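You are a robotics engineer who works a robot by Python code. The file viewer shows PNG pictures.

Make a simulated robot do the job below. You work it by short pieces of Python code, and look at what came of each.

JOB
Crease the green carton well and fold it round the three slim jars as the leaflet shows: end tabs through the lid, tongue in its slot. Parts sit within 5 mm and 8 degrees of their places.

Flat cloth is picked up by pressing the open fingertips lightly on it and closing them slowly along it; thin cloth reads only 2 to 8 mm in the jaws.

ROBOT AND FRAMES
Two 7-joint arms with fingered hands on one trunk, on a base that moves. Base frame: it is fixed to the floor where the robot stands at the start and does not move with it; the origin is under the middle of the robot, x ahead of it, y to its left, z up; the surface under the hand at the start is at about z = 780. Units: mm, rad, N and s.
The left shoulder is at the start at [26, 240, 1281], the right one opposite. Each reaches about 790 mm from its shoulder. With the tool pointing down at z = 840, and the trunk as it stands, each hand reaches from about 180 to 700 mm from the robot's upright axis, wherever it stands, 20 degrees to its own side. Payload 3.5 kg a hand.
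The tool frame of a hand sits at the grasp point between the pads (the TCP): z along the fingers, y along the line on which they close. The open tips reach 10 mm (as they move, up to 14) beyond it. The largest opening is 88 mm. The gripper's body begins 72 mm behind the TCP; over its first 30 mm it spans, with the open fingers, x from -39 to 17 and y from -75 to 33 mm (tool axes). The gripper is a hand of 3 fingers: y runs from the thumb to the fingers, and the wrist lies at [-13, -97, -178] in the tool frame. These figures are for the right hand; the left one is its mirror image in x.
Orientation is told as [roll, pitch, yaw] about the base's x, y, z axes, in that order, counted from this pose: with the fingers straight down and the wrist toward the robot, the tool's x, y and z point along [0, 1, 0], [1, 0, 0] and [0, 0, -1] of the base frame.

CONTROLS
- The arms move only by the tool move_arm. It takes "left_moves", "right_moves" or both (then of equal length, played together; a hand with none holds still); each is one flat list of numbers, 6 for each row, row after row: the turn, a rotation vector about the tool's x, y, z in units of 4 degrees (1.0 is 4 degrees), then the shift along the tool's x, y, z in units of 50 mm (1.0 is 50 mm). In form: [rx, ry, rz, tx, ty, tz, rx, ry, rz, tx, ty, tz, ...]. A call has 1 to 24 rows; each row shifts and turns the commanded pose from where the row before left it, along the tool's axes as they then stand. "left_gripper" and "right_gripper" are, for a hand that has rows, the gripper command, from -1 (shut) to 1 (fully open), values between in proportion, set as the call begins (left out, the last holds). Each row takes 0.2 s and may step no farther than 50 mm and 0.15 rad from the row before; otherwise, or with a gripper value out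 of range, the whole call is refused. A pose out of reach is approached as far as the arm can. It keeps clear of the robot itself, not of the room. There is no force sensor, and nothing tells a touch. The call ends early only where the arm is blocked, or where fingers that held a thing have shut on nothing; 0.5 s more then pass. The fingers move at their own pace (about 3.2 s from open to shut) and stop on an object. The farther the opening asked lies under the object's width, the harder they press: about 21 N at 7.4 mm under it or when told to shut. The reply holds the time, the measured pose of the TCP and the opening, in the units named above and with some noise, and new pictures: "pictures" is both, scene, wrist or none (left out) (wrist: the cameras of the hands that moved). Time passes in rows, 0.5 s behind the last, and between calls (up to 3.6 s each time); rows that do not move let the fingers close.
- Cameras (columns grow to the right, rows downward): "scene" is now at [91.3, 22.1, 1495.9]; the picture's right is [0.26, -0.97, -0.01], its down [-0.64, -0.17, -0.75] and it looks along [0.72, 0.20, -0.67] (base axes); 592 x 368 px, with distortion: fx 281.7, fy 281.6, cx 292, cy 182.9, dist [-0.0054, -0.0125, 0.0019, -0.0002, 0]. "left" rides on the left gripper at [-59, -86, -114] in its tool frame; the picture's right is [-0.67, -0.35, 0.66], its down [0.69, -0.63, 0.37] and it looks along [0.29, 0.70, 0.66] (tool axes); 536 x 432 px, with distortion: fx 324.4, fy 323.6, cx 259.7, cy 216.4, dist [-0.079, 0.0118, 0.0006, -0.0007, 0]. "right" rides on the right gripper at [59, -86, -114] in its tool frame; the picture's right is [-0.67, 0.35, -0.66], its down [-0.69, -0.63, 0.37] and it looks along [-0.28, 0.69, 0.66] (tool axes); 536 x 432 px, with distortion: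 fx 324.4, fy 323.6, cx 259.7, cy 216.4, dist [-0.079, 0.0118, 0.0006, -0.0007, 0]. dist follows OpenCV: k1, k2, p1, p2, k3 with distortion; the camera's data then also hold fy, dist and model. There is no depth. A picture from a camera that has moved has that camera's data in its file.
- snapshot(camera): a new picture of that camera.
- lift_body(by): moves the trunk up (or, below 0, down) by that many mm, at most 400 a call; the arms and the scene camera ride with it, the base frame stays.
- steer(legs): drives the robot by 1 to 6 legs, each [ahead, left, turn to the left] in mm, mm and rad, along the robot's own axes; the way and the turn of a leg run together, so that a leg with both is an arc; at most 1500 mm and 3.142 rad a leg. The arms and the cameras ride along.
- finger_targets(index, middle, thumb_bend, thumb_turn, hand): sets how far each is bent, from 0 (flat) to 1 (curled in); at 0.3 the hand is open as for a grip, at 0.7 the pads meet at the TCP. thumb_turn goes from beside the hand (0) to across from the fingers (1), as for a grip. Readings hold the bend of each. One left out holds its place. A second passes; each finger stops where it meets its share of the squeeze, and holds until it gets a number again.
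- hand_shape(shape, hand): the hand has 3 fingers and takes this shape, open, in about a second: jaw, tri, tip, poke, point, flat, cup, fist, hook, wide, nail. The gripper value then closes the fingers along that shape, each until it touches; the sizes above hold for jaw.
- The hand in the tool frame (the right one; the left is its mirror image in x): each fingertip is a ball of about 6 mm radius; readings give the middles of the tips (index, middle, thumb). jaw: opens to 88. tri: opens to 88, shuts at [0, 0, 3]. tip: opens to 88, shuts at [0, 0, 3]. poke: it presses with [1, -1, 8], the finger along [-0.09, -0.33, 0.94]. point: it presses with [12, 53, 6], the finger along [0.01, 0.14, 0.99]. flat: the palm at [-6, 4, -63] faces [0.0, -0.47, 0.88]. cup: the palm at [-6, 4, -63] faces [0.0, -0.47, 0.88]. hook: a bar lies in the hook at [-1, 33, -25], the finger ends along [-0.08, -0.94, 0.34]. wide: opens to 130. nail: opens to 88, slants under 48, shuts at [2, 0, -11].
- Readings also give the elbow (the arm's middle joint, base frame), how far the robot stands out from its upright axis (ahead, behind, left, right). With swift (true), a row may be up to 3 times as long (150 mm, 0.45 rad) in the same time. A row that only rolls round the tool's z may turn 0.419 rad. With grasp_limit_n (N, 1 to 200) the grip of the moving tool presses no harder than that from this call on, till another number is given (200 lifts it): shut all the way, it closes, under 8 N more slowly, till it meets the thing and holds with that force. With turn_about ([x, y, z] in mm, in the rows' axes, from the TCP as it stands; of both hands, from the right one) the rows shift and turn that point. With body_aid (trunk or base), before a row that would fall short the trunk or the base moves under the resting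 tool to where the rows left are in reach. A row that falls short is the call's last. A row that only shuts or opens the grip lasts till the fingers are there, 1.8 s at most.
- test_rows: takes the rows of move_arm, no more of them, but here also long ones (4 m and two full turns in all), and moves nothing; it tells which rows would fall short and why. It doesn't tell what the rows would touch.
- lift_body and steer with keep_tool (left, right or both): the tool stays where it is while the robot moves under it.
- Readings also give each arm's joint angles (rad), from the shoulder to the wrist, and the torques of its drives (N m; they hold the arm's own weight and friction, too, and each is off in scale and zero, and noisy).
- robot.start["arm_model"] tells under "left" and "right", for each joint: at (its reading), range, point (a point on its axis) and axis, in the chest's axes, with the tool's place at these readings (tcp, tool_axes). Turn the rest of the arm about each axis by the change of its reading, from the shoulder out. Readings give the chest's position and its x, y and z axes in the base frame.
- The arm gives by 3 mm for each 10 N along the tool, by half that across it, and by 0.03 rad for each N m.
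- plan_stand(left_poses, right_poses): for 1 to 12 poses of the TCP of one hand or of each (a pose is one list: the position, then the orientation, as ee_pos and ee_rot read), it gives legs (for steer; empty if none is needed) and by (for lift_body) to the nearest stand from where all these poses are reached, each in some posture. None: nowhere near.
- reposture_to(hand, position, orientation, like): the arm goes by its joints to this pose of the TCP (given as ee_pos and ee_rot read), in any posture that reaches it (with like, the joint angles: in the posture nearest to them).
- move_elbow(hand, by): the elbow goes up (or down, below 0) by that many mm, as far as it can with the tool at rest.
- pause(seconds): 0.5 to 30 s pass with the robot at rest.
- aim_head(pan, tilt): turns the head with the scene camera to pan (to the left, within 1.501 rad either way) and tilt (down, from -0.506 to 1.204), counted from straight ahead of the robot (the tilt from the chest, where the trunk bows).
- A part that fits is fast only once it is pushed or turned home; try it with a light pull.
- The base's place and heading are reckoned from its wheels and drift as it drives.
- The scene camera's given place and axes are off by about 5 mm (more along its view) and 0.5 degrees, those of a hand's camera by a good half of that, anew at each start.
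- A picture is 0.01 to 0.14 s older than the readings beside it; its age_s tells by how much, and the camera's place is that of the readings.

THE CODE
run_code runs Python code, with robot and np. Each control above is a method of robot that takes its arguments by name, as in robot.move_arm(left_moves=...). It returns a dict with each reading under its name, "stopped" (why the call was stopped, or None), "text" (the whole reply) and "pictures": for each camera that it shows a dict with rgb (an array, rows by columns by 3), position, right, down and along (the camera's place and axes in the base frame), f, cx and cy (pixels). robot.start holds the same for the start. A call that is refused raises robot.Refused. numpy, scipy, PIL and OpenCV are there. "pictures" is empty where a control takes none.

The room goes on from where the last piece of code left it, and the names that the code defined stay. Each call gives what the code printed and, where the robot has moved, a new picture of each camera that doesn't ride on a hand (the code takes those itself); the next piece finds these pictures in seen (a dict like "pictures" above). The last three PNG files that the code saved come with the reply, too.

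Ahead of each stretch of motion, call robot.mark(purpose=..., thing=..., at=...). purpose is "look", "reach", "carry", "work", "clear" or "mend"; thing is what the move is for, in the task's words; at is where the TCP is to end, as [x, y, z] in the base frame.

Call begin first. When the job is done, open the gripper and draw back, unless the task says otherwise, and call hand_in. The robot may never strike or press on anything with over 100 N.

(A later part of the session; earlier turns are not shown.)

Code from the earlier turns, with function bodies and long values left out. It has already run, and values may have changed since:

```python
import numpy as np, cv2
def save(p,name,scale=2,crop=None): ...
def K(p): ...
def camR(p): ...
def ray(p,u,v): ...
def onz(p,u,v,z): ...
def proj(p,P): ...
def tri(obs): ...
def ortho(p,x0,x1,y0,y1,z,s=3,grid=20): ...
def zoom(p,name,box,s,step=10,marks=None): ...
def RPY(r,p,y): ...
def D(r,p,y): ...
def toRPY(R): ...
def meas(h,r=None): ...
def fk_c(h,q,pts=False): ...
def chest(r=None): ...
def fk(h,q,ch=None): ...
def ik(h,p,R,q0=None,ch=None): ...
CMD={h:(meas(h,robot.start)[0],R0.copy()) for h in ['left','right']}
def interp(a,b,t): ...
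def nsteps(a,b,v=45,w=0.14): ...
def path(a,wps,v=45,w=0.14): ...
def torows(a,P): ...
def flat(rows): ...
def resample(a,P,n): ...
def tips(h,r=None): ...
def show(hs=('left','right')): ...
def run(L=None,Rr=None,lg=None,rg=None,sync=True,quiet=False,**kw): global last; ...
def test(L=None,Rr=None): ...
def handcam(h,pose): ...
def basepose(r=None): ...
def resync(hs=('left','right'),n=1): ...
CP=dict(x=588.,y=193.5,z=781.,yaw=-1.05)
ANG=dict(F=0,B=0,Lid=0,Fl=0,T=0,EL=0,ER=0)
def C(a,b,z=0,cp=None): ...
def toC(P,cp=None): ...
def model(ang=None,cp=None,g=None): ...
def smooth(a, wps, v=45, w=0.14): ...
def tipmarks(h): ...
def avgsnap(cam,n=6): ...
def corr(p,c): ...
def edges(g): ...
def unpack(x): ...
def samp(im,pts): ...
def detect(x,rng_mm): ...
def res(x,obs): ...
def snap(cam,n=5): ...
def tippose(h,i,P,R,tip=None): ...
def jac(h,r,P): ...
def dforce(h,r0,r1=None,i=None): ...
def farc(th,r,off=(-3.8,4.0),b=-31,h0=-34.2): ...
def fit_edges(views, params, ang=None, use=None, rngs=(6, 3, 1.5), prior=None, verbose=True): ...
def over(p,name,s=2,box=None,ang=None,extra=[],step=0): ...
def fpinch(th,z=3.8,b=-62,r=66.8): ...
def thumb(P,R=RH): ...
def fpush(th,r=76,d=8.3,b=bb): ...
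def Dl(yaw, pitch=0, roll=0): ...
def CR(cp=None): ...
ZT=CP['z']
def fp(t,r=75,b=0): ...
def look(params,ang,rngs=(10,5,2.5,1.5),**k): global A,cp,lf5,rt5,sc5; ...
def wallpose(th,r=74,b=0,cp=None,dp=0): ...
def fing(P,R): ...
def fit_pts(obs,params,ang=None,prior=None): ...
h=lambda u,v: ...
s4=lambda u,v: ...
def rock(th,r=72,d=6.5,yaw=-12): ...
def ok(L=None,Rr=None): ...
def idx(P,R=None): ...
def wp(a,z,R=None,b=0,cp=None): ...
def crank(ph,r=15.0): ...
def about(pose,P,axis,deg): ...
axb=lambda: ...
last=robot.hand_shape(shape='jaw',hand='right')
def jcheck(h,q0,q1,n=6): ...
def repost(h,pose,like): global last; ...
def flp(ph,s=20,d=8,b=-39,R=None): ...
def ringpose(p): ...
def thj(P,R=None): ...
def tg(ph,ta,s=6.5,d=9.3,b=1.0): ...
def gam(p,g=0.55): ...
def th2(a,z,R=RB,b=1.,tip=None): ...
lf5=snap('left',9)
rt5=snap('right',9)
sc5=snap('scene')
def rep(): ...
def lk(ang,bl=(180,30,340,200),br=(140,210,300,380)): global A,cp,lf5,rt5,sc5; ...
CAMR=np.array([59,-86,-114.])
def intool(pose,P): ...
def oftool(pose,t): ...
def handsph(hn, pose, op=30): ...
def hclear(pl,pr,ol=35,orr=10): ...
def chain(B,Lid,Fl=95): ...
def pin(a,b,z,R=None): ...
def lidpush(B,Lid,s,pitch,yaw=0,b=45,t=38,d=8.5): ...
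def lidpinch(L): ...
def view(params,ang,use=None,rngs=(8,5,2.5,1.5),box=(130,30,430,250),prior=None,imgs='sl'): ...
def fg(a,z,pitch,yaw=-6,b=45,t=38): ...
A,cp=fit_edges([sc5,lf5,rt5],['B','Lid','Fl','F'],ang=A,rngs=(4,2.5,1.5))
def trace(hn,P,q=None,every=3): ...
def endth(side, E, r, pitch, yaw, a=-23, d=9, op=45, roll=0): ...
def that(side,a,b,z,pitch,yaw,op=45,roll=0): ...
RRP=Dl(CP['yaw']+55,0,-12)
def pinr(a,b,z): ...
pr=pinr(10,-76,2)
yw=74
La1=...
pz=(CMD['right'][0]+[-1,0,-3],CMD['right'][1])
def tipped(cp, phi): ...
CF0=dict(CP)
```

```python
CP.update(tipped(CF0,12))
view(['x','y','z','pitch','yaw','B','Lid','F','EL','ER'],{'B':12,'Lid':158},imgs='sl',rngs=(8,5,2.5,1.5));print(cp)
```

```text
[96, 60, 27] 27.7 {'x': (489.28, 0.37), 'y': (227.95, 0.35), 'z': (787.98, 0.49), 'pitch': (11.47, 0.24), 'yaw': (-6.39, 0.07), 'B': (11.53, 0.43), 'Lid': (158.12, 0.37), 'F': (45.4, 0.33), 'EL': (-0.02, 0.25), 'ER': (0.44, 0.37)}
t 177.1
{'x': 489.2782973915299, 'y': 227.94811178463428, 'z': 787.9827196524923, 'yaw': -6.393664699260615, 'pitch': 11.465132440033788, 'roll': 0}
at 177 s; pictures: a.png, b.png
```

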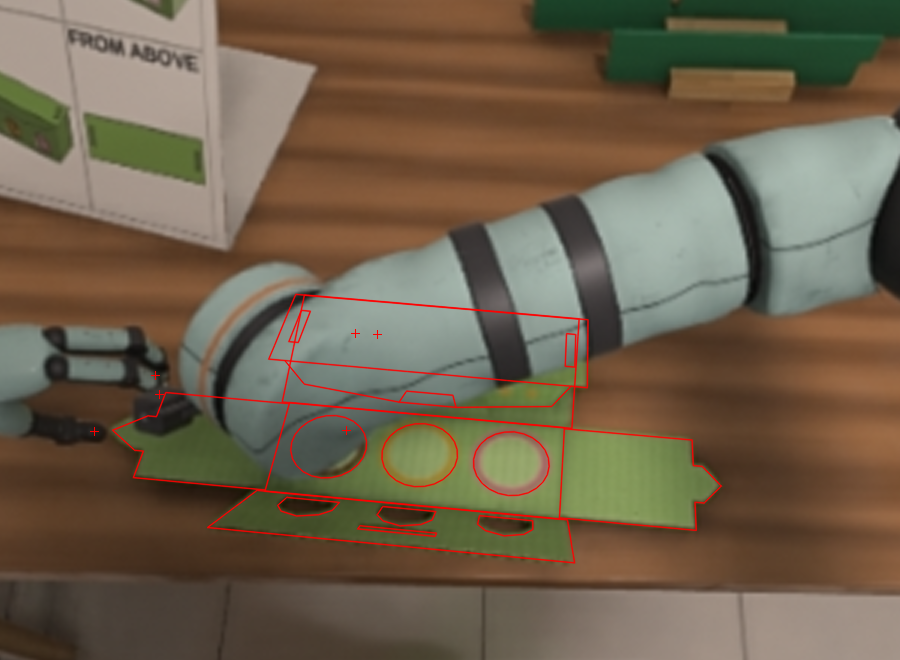

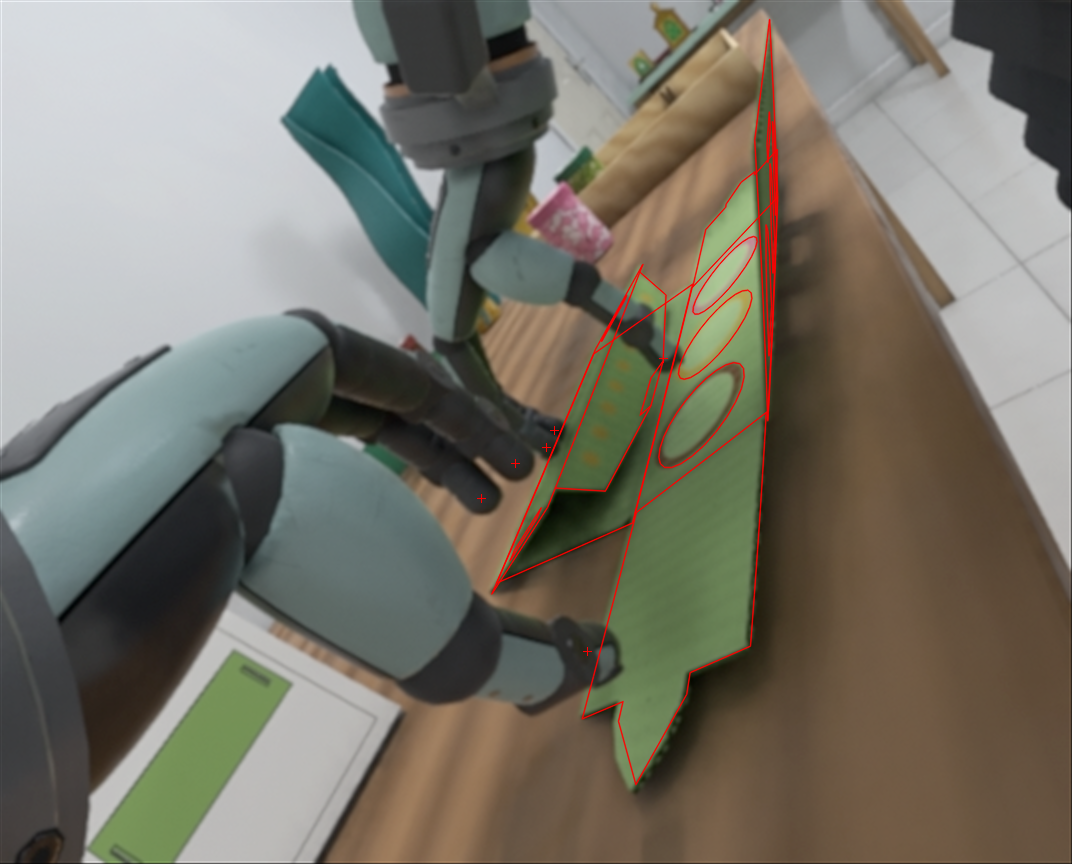

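```python
def flatten(q):
    Hh=C(36.2,0,0,q);f=dict(q,pitch=0,roll=0,z=ZT);P=Hh-CR(f)@[36.2,0,0];f.update(x=P[0],y=P[1]);return f
CT=dict(cp);CF0=flatten(cp);CP.update(CF0);print(CP)
La2=smooth(CMD['left'],[that('left',-42,185,32,-37,71),that('left',-48,172,11,-40,yw)],v=18)+[that('left',-42,172,7.3,-40,yw),that('left',-33,172,7.3,-40,yw),that('left',-24,172,8.5,-40,yw)]
ok(L=La2)
robot.mark(purpose='reach',thing='carton left end wall',at=[float(v) for v in La2[-1][0]])
run(L=La2);print([toC(t).round(1) for t in tips('left')])
CP.update(tipped(CF0,15))
view(['x','y','z','pitch','yaw','B','Lid','F','EL','ER'],{'B':15,'Lid':158},imgs='sl',rngs=(8,5,2.5,1.5));CF0=flatten(cp);CP.update(CF0);print(CP)
```

```text
{'x': np.float64(488.56044991894925), 'y': np.float64(228.0285509085091), 'z': 780.8015470570243, 'yaw': -6.393664699260615, 'pitch': 0, 'roll': 0}
left pos [485.5 380.6 809.1] err [-1.72 -1.18 -1.01] rpy [ -0.3 -40.  -79.9] rerr 0.36 open 44.8 
   q [-0.016, 0.981, -0.325, 1.895, 2.576, -1.063, -1.382] tau [4.45, 9.04, 3.58, 2.67, 0.44, 0.12, -0.06] elbow [206.9, 673.3, 966.3]
[array([-18.1, 128.1,  43.3]), array([ -4.3, 131.6,  43.1]), array([-25.4, 171.1,   7.9])]
[50, 15, 29] 18.0 {'x': (488.15, 0.39), 'y': (231.32, 0.39), 'z': (793.3, 0.46), 'pitch': (20.64, 0.39), 'yaw': (-8.82, 0.09), 'B': (20.65, 0.57), 'Lid': (157.7, 0.41), 'F': (45.13, 0.59), 'EL': (0.99, 0.52), 'ER': (1.86, 0.96)}
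t 178.9
{'x': np.float64(485.8540196517002), 'y': np.float64(231.6791962351252), 'z': 780.8015470570243, 'yaw': -8.822675078440115, 'pitch': 0, 'roll': 0}
at 179 s; pictures: scene, a.png, b.png
```

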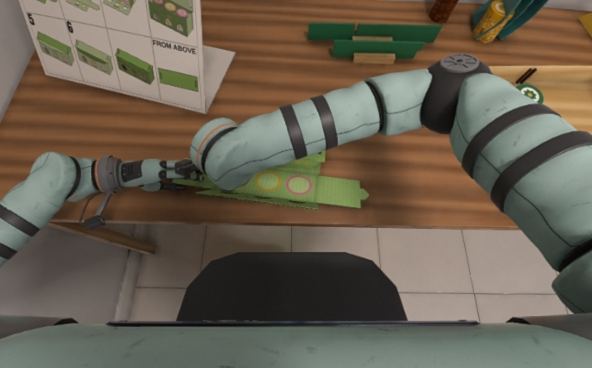

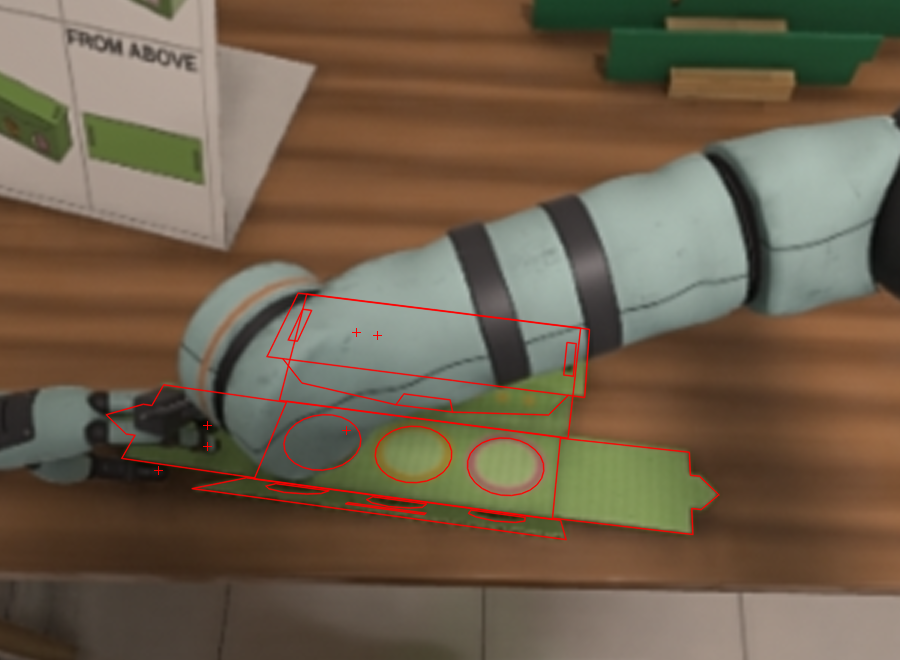

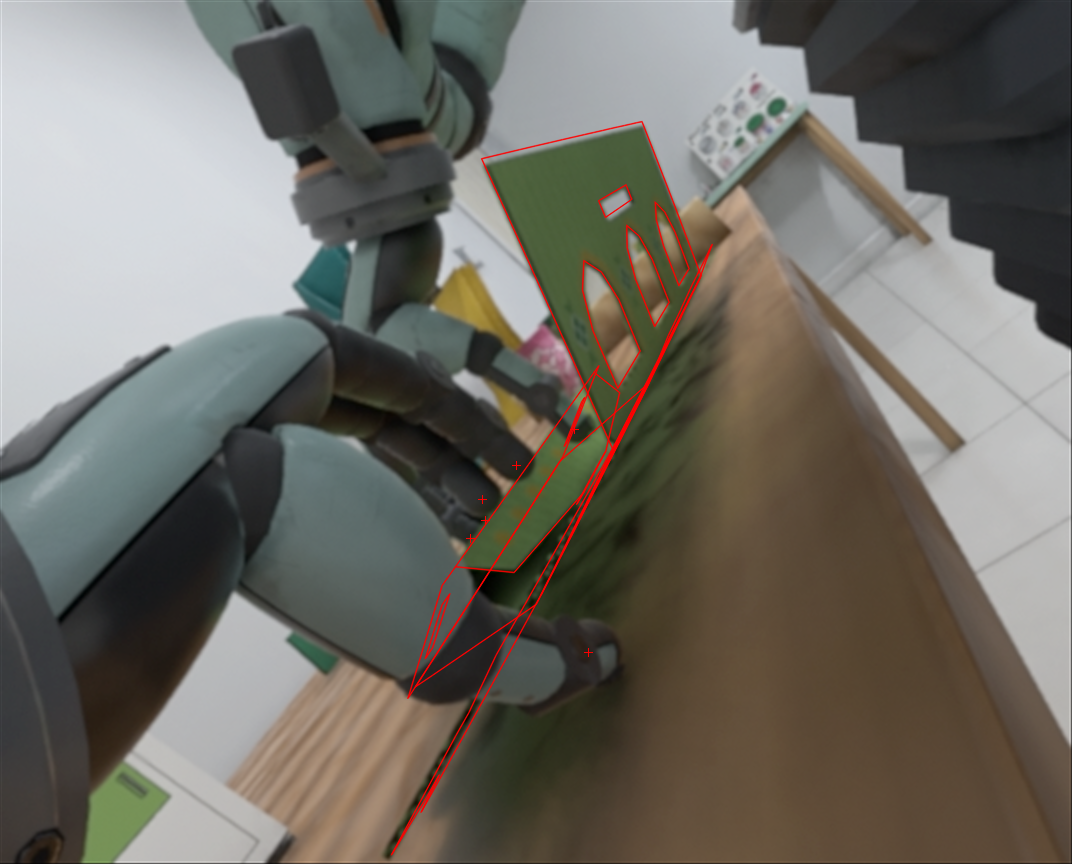

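```python
print([toC(t).round(1) for t in tips('left')])
Lq=path(CMD['left'],[that('left',-21,173,8,-42,yw)],v=5)
RRP=Dl(CP['yaw']+55,0,-12)
Ra=smooth(CMD['right'],[lidpush(0,L,47,3,-6,b=48) for L in (145,125,105,85)]+[fg(143,60,3,-6,b=48),fg(135,98,3,-3,b=40)],v=22)
Rb=smooth(Ra[-1],[pinr(70,-30,105),pinr(12,-78,70),pinr(12,-79,45)],v=36)
trace('right',Ra+Rb);ok(L=Lq,Rr=Ra+Rb)
robot.mark(purpose='reach',thing='carton floor',at=[float(v) for v in pinr(10,-79,2)[0]])
run(L=Lq,quiet=True)
run(Rr=Ra,quiet=True);run(Rr=Rb,rg=-0.2);rr1=last
CP.update(tipped(CF0,20))
view(['x','y','z','pitch','roll','yaw','B','Lid','Fl','F','EL','ER'],{'B':20,'Lid':83},imgs='sr',rngs=(10,5,2.5,1.5));CF0=flatten(cp);CP.update(CF0);print(CP)
print([toC(t).round(1) for t in tips('left')],[toC(t).round(1) for t in tips('right')])
```

```text
[array([-20.3, 124. ,  43.3]), array([ -6.7, 128.1,  43.1]), array([-29.4, 166.7,   7.9])]
0 [ 1.38  0.22 -1.46  1.75  1.33 -2.06  2.61] 0.0 0.06
3 [ 1.4   0.27 -1.37  1.67  1.32 -1.99  2.43] 0.0 0.04
6 [ 1.43  0.38 -1.32  1.85  1.36 -2.    2.3 ] 0.0 0.15
9 [ 1.38  0.56 -1.34  2.08  1.21 -1.82  1.88] 0.0 0.14
12 [ 1.31  0.75 -1.36  2.32  1.08 -1.64  1.51] 0.0 0.09
15 [ 1.01  0.78 -1.41  2.45  0.81 -1.73  1.51] 0.0 0.15
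right pos [471.6 132.4 828.8] err [-0.59  0.33 -0.91] rpy [-12.1   0.1  46.2] rerr 0.2 open 34.2 
   q [1.126, 0.778, -1.525, 2.45, 0.808, -1.71, 1.621] tau [9.18, 2.99, 4.44, 2.36, -0.27, -0.01, 0.01] elbow [458.0, -201.1, 1034.9]
[56, 32, 31] 38.2 {'x': (488.44, 0.4), 'y': (231.17, 0.42), 'z': (796.6, 0.45), 'pitch': (20.55, 0.23), 'roll': (0.7, 0.12), 'yaw': (-7.99, 0.09), 'B': (19.71, 0.56), 'Lid': (91.48, 0.87), 'Fl': (95.13, 2.64), 'F': (47.2, 0.32), 'EL': (7.57, 0.82), 'ER': (1.05, 0.36)}
t 184.8
{'x': np.float64(486.15862525285667), 'y': np.float64(231.48920937753243), 'z': 780.8015470570243, 'yaw': -7.993694841644224, 'pitch': 0, 'roll': 0}
[array([-14.5, 131. ,  43.2]), array([ -0.6, 134.2,  43.1]), array([-20.4, 173. ,   6.1])] [array([  9.4, -78.7,  43.9]), array([ 20.9, -87.4,  47.6]), array([ -14.1, -119.8,   45.5])]
at 185 s; pictures: scene, a.png, c.png
```

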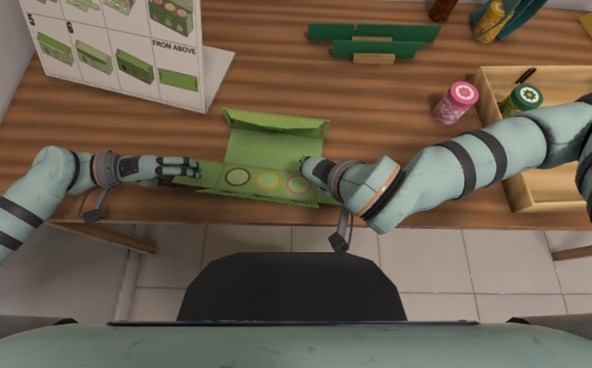

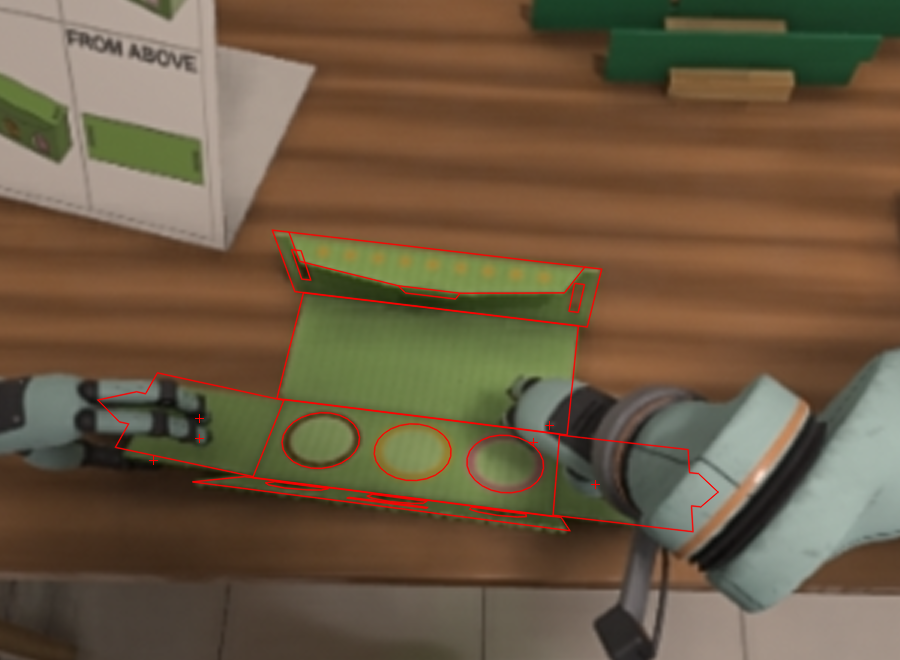

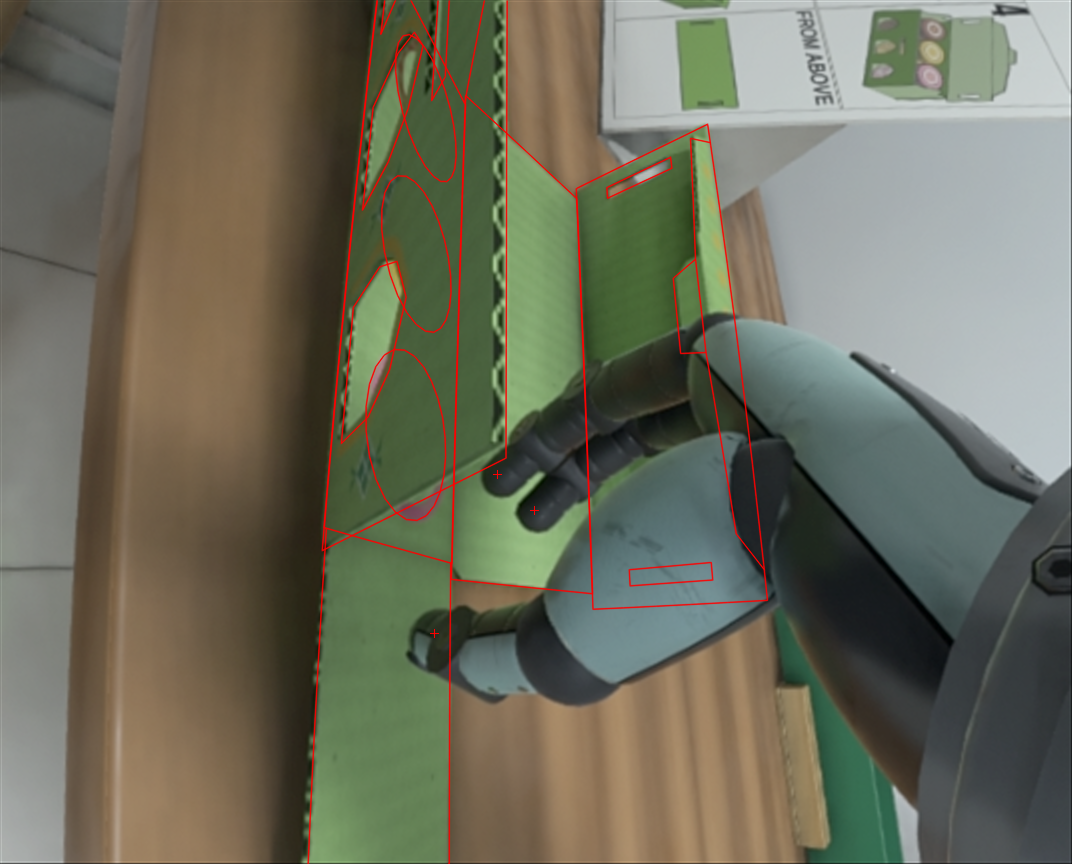

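```python
ANG.update(Lid=91,Fl=92,F=46)
RRP=Dl(CP['yaw']+55,2,-11)
Rc=[pinr(13,-80,32),pinr(12,-80,20),pinr(11,-80,10),pinr(11,-80,5),pinr(11,-80,2)]
ok(Rr=Rc);run(Rr=Rc);print(dforce('right',rr1,i=0),[toC(t).round(1) for t in tips('right')])
view(['x','y','yaw','B','Lid','F','EL'],{'B':22,'EL':15},imgs='sl',rngs=(10,5,2.5,1.5));CP.update(cp)
print([toC(t).round(1) for t in tips('left')],[toC(t).round(1) for t in tips('right')])
```

```text
right pos [474.  132.9 793.1] err [1.18 1.91 5.65] rpy [-11.1   1.2  46.8] rerr 0.79 open 34.4 
   q [1.079, 0.77, -1.576, 2.353, 0.695, -1.574, 1.555] tau [4.2, 3.68, -0.19, 0.76, 1.47, 0.46, -0.12] elbow [450.5, -197.6, 1022.0]
[ 2.29  1.03 11.76] [array([ 12.5, -79.4,   8.9]), array([ 23. , -86.4,  11.3]), array([ -11.7, -119.1,   10.2])]
[110, 26, 37] 41.3 {'x': (489.73, 0.4), 'y': (230.81, 0.39), 'yaw': (-9.1, 0.08), 'B': (21.7, 0.39), 'Lid': (91.73, 0.7), 'F': (46.8, 0.12), 'EL': (12.07, 0.25)}
t 186.2
[array([-21. , 130.4,  42.8]), array([ -7.2, 133.9,  42.6]), array([-29.1, 173.2,   5.1])] [array([ 10.4, -79.1,   8.9]), array([ 21. , -85.8,  11.3]), array([ -13. , -119.2,   10.2])]
at 186 s; pictures: scene, a.png, b.png
```

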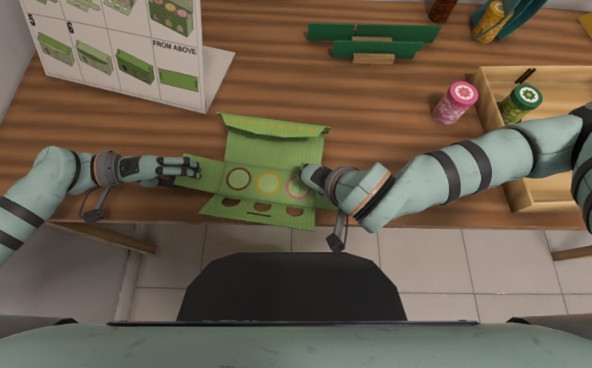

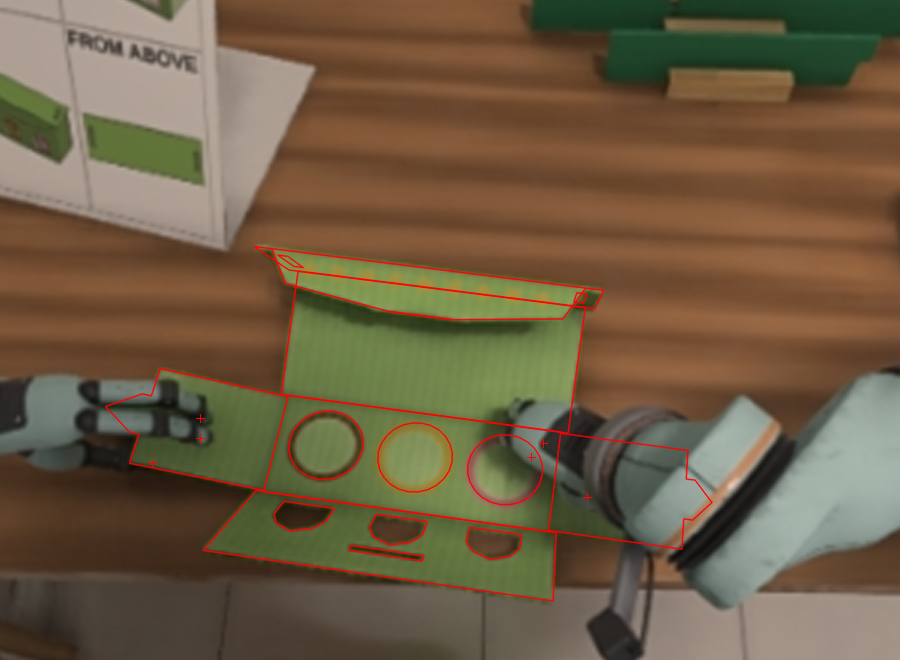

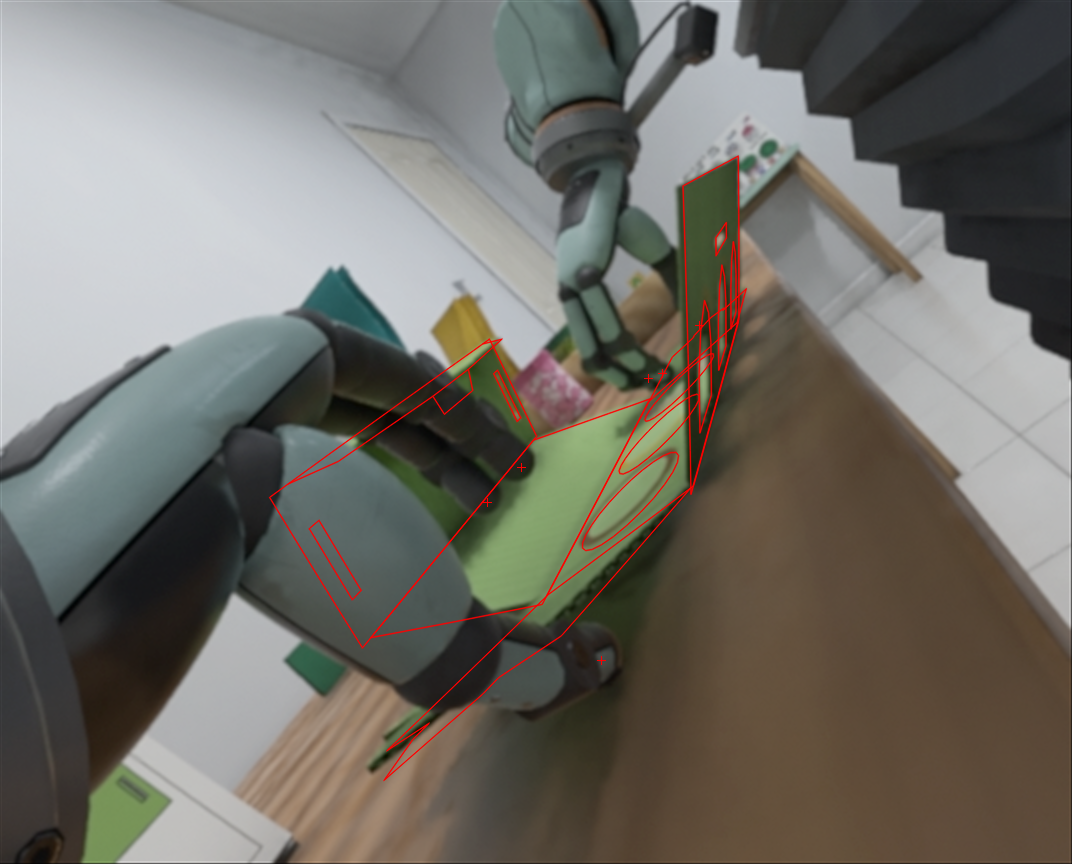

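```python
ANG.update(B=21.7,F=46.8,Lid=91.7)
Lc=smooth(CMD['left'],[endth('left',22,76,-38,77,a=-26),endth('left',42,75,-28,80,a=-24,op=42),endth('left',65,75,-17,82,op=34),endth('left',90,75,-8,82,op=29),endth('left',120,74,-2,82,op=28),endth('left',140,73,0,82,op=28)],v=20)
print(len(Lc),[hclear(p,CMD['right'],28,35) for p in Lc]);ok(L=Lc)
robot.mark(purpose='work',thing='carton left end wall',at=[float(v) for v in Lc[-1][0]])
run(L=Lc[:3],quiet=True);run(L=Lc[3:],lg=-0.36)
view(['x','y','yaw','EL'],{'EL':140},imgs='slr',rngs=(10,5,2.5,1.5));CP.update(cp)
print([toC(t).round(1) for t in tips('left')])
```

```text
9 [179, 167, 153, 136, 117, 97, 77, 58, 43]
left pos [471.2 257.9 835.9] err [-2.73 -1.84 -1.72] rpy [  0.2   0.1 -91. ] rerr 0.26 open 28.3 
   q [0.77, 0.941, -0.96, 2.267, 1.539, -1.222, 0.052] tau [11.01, 5.41, 3.74, 2.18, 0.17, 0.3, 0.0] elbow [395.7, 626.9, 1005.5]
[84, 61, 30] 50.8 {'x': (489.97, 0.29), 'y': (230.62, 0.3), 'yaw': (-9.2, 0.07), 'EL': (151.88, 0.67)}
t 189.1
[array([-25.1,   3.4,  52.3]), array([-10.8,   4.7,  52. ]), array([-25.8,  46.1,  51.6])]
at 189 s; pictures: scene, a.png, b.png, c.png
```

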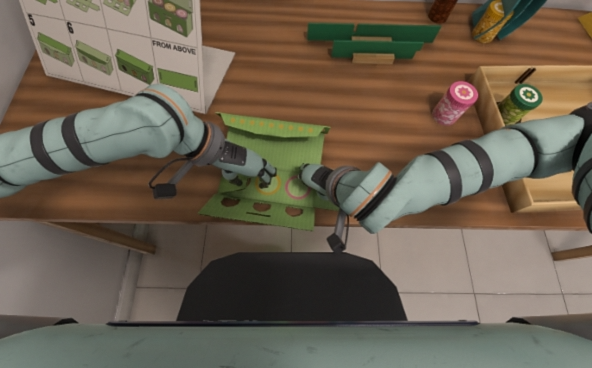

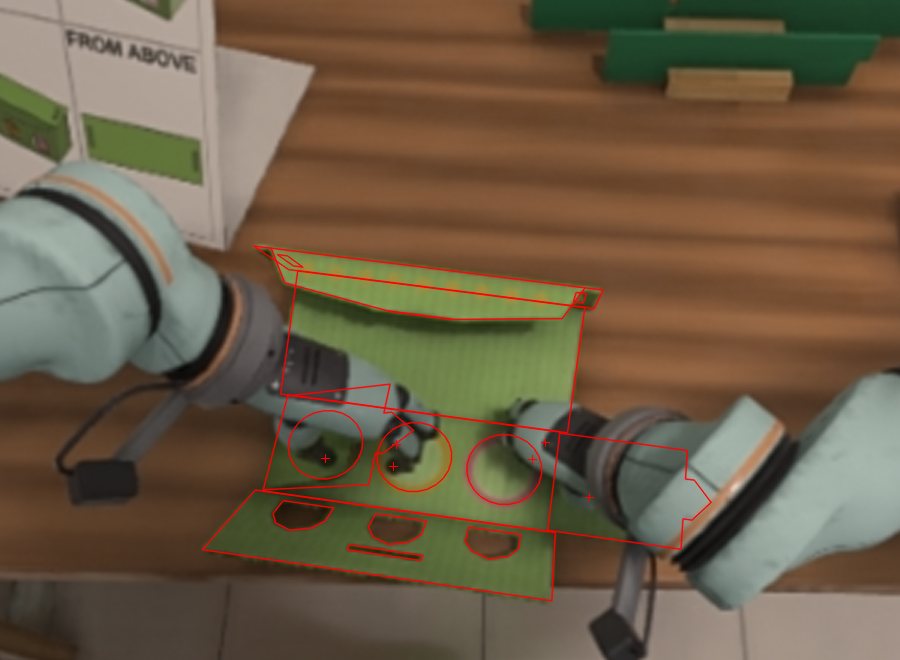

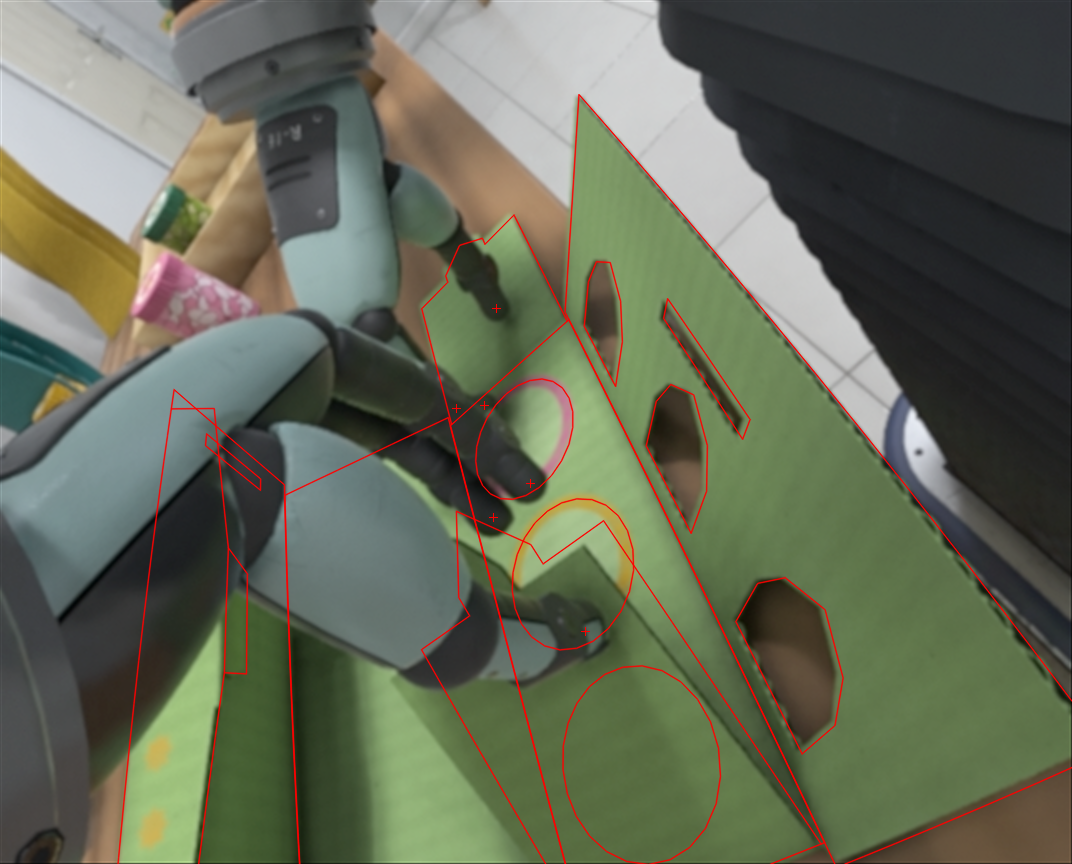

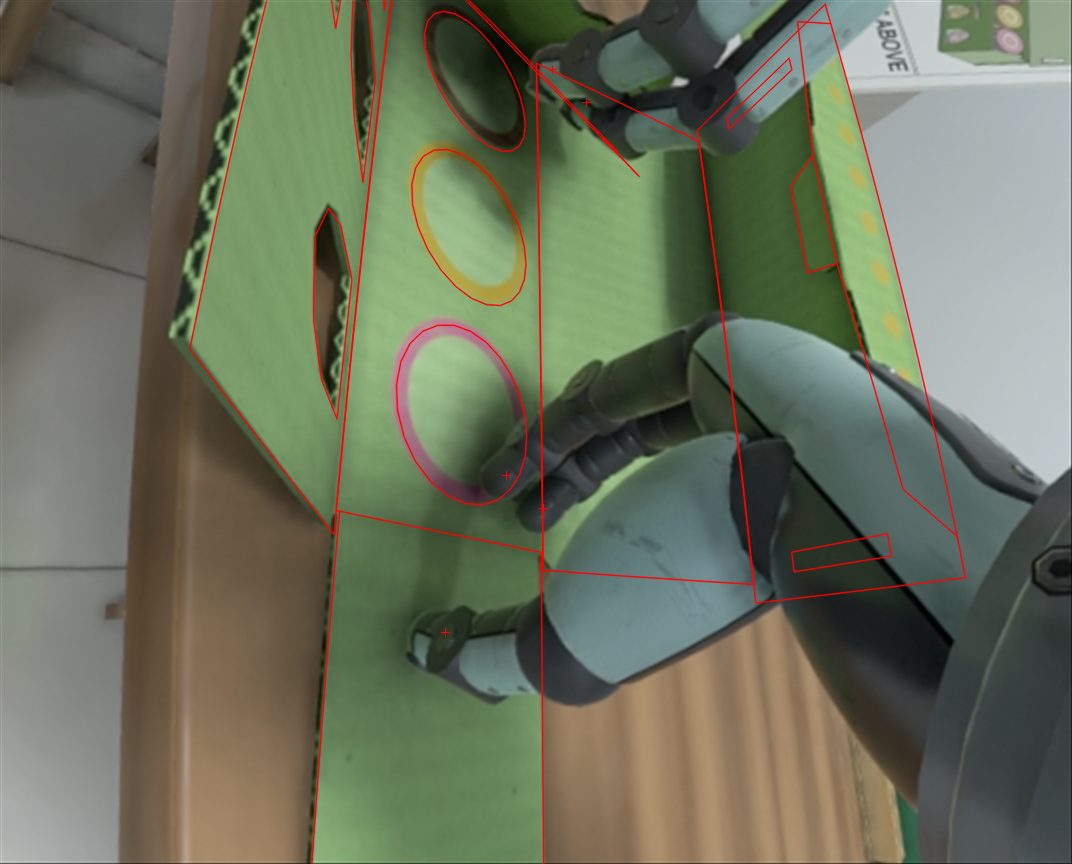

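```python
A,_=fit_pts([(lf5,'EL',1,(292.5,273.5)),(lf5,'EL',2,(261,293.5))],['EL'],ang={'EL':143})
t_=toC(tips('left')[2]);R_=np.hypot(t_[1]-96.3,t_[2]);an=np.degrees(np.arctan2(t_[2],t_[1]-96.3));dth=R_*np.sin(np.radians(A['EL']+0.7-an));print(R_,an,dth)
dth=float(np.clip(dth,8,12))
Ld=smooth(CMD['left'],[endth('left',153,70,0,82,op=28,d=dth+1.5),endth('left',163,70,0,82,op=28,d=dth+1.5)],v=10)
print([hclear(p,CMD['right'],28,35) for p in Ld]);ok(L=Ld)
run(L=Ld,quiet=True);t_=toC(tips('left')[2]);print(t_,np.degrees(np.arctan2(t_[2],t_[1]-96.3)+np.arcsin(dth/np.hypot(t_[1]-96.3,t_[2]))))
lfa=snap('left');over(gam(lfa,.8),'c.png',4,(170,200,400,420),ang={'EL':163});
```

```text
{'EL': (140.2, 0.4)} res [-2.4 -4.4 -3.7 -1.1]
71.97204047985488 134.1719442924337 8.43020236777425
[38, 32, 26]
[-23.83  33.3   30.02] 161.46086956930685
at 191 s; pictures: scene, c.png
```

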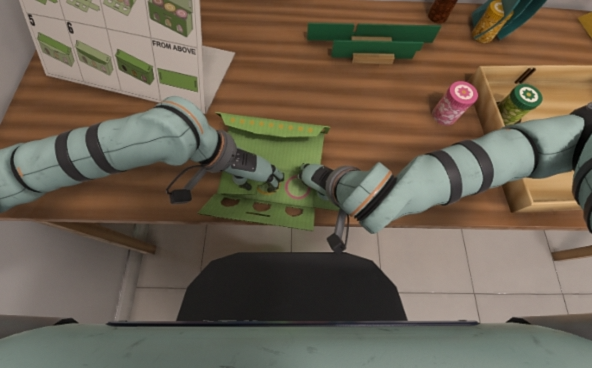

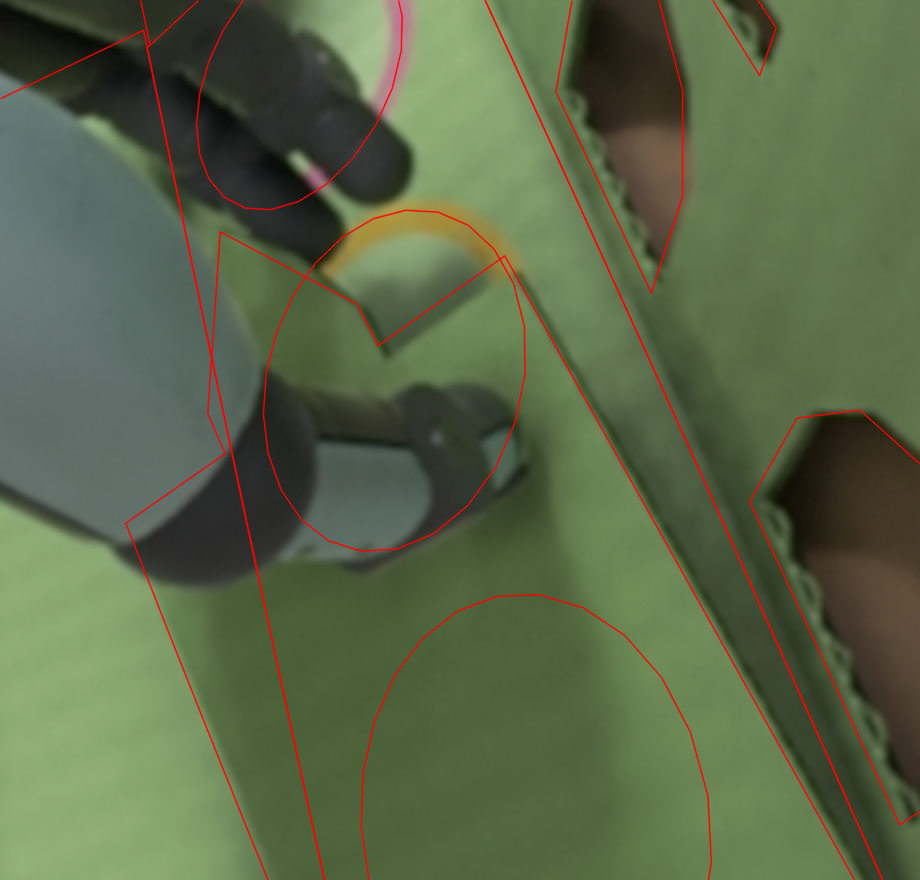

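```python
def endpinch(side,E,r,pitch,yaw=88,a=-23,cp_=None):
    sg=1 if side=='left' else -1;e=np.radians(E);c_=cp_ or CP
    return tippose(side,2,C(a,sg*(96.3+r*np.cos(e)+np.sin(e)),r*np.sin(e)-np.cos(e),c_),Dl(c_['yaw']-sg*yaw,pitch,0),[0,0,3])
Le=smooth(CMD['left'],[endth('left',140,72,0,83,op=28),endth('left',110,74,0,86,op=28),endpinch('left',90,76,0)],v=20)
ok(L=Le);run(L=Le)
view(['x','y','yaw','EL'],{'EL':92},imgs='sl',rngs=(10,5,2.5,1.5));CP.update(cp)
print([toC(t).round(1) for t in tips('left')])
```

```text
left pos [481.3 329.1 858.4] err [-1.52 -1.24 -1.4 ] rpy [  0.1  -0.2 -97.2] rerr 0.24 open 29.2 
   q [0.737, 1.19, -0.855, 2.257, 1.888, -1.175, -0.337] tau [11.68, 6.65, 4.03, 1.39, 0.21, 0.17, 0.03] elbow [364.3, 675.4, 1055.7]
[93, 71, 39] 57.2 {'x': (489.69, 0.3), 'y': (231.21, 0.3), 'yaw': (-9.01, 0.06), 'EL': (90.92, 0.29)}
t 192.8
[array([-28.1,  75.2,  74.9]), array([-13.7,  74.9,  74.6]), array([-24.1, 116.4,  75.3])]
at 193 s; pictures: scene, a.png, b.png
```

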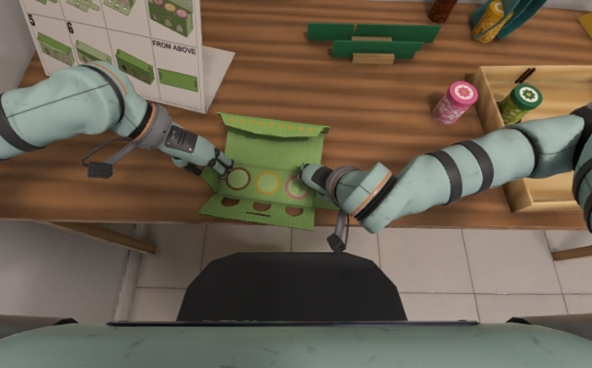

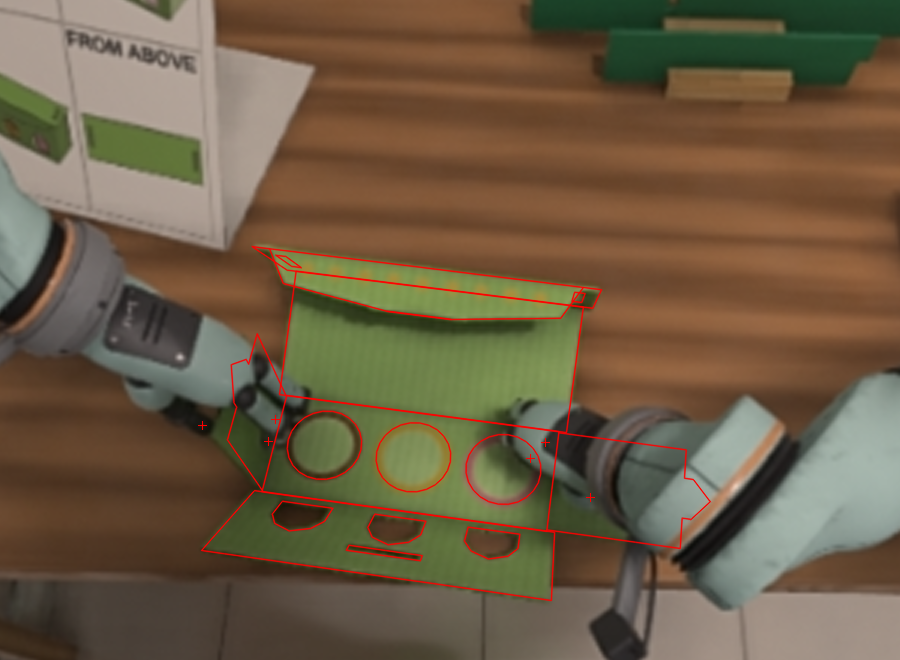

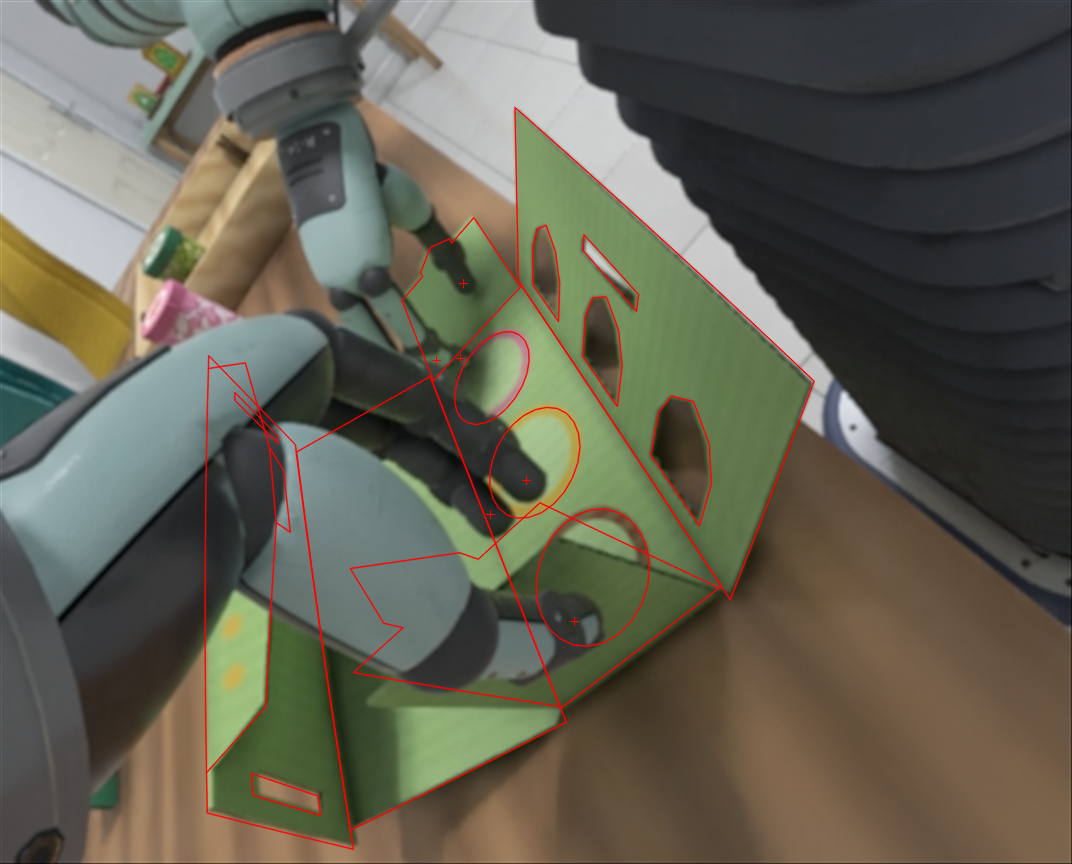

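```python
A,_=fit_pts([(lf5,'EL',1,(282,269))],['EL'],ang={'EL':82})
A,_=fit_edges([sc5,lf5,rt5],['EL'],ang=A,use=['EL'],rngs=(4,2.5,1.5))
over(gam(lf5,.7),'b.png',4,(160,220,390,390),ang=A,extra=tipmarks('left'));over(gam(rt5,.7),'c.png',3,(150,0,450,200),ang=A,extra=tipmarks('left'));over(gam(sc5,.7),'a.png',8,(180,130,270,210),ang=A,extra=tipmarks('left'));
```

```text
{'EL': (83.6, 0.3)} res [-2.5  1.4]
[9, 1, 3] 3.7 {'EL': (84.73, 0.75)}
at 193 s; pictures: b.png, c.png, a.png
```

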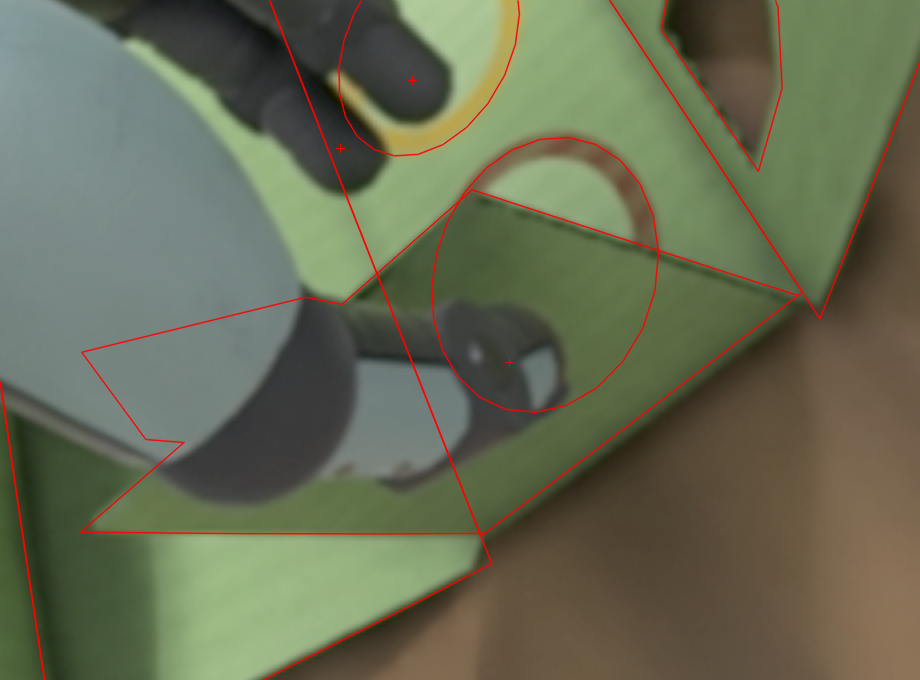

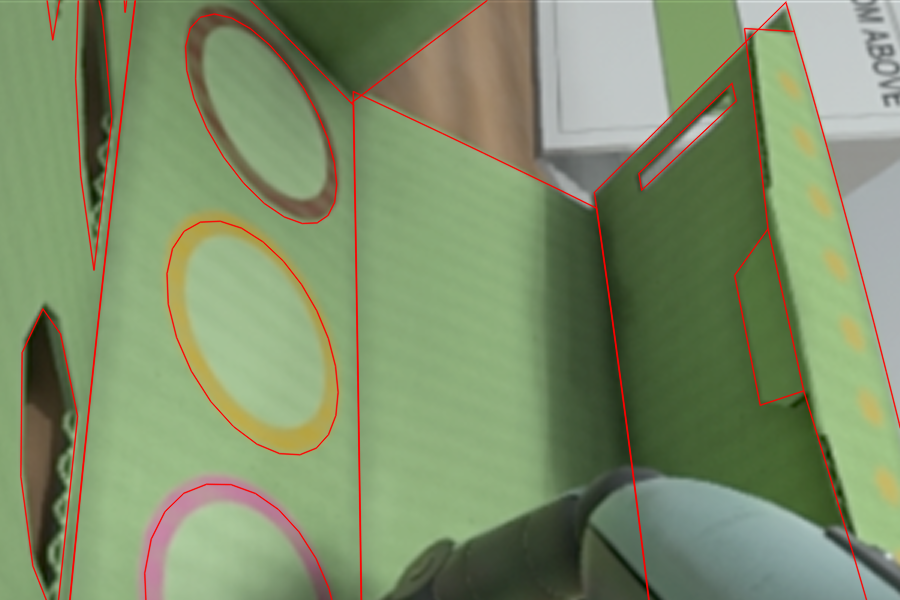

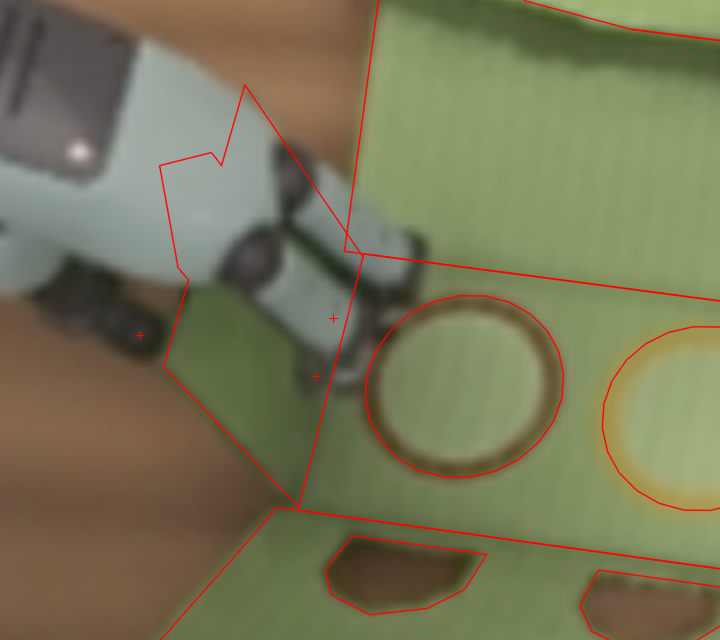

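```python
Lf=smooth(CMD['left'],[endth('left',110,74,0,86,op=28),endth('left',140,70,-1,84,op=28),endth('left',165,68,-2,82,op=28)],v=26)+[endth('left',176.5,68,-2,82,op=28,d=9.3)]*2
print([hclear(p,CMD['right'],28,35) for p in Lf]);ok(L=Lf)
robot.mark(purpose='work',thing='carton left end wall',at=[float(v) for v in Lf[-1][0]])
run(L=Lf,quiet=True);t_=toC(tips('left')[2]);print(t_,np.degrees(np.arctan2(t_[2],t_[1]-96.3)+np.arcsin(dth/np.hypot(t_[1]-96.3,t_[2]))))
Le=smooth(CMD['left'],[endth('left',140,72,0,83,op=28),endth('left',110,74,0,86,op=28),endpinch('left',90,76,0)],v=24)
run(L=Le)
view(['x','y','yaw','EL'],{'EL':93},imgs='s',rngs=(6,3,1.5));CP.update(cp)
over(gam(lf5,.7),'b.png',4,(160,200,390,390),ang=A,extra=tipmarks('left'))
print([toC(t).round(1) for t in tips('left')])
```

```text
[94, 73, 54, 40, 28, 23, 23]
[-22.99  32.6   16.52] 172.8211262289673
left pos [481.4 327.4 864.6] err [-0.81 -3.51  4.8 ] rpy [  0.1  -0.7 -96.7] rerr 0.8 open 37.3 
   q [0.73, 1.189, -0.838, 2.26, 1.894, -1.176, -0.33] tau [4.81, 11.57, 0.57, -0.97, -1.08, -2.15, -0.32] elbow [366.7, 675.1, 1054.8]
[94, 67, 36] 54.9 {'x': (494.43, 0.31), 'y': (233.42, 0.31), 'yaw': (-11.16, 0.07), 'EL': (105.55, 0.61)}
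t 196.3
[array([-32.2,  56.4,  80.9]), array([-20.3,  71.6,  80.7]), array([-32.7, 110.5,  81.9])]
at 197 s; pictures: scene, a.png, b.png
```

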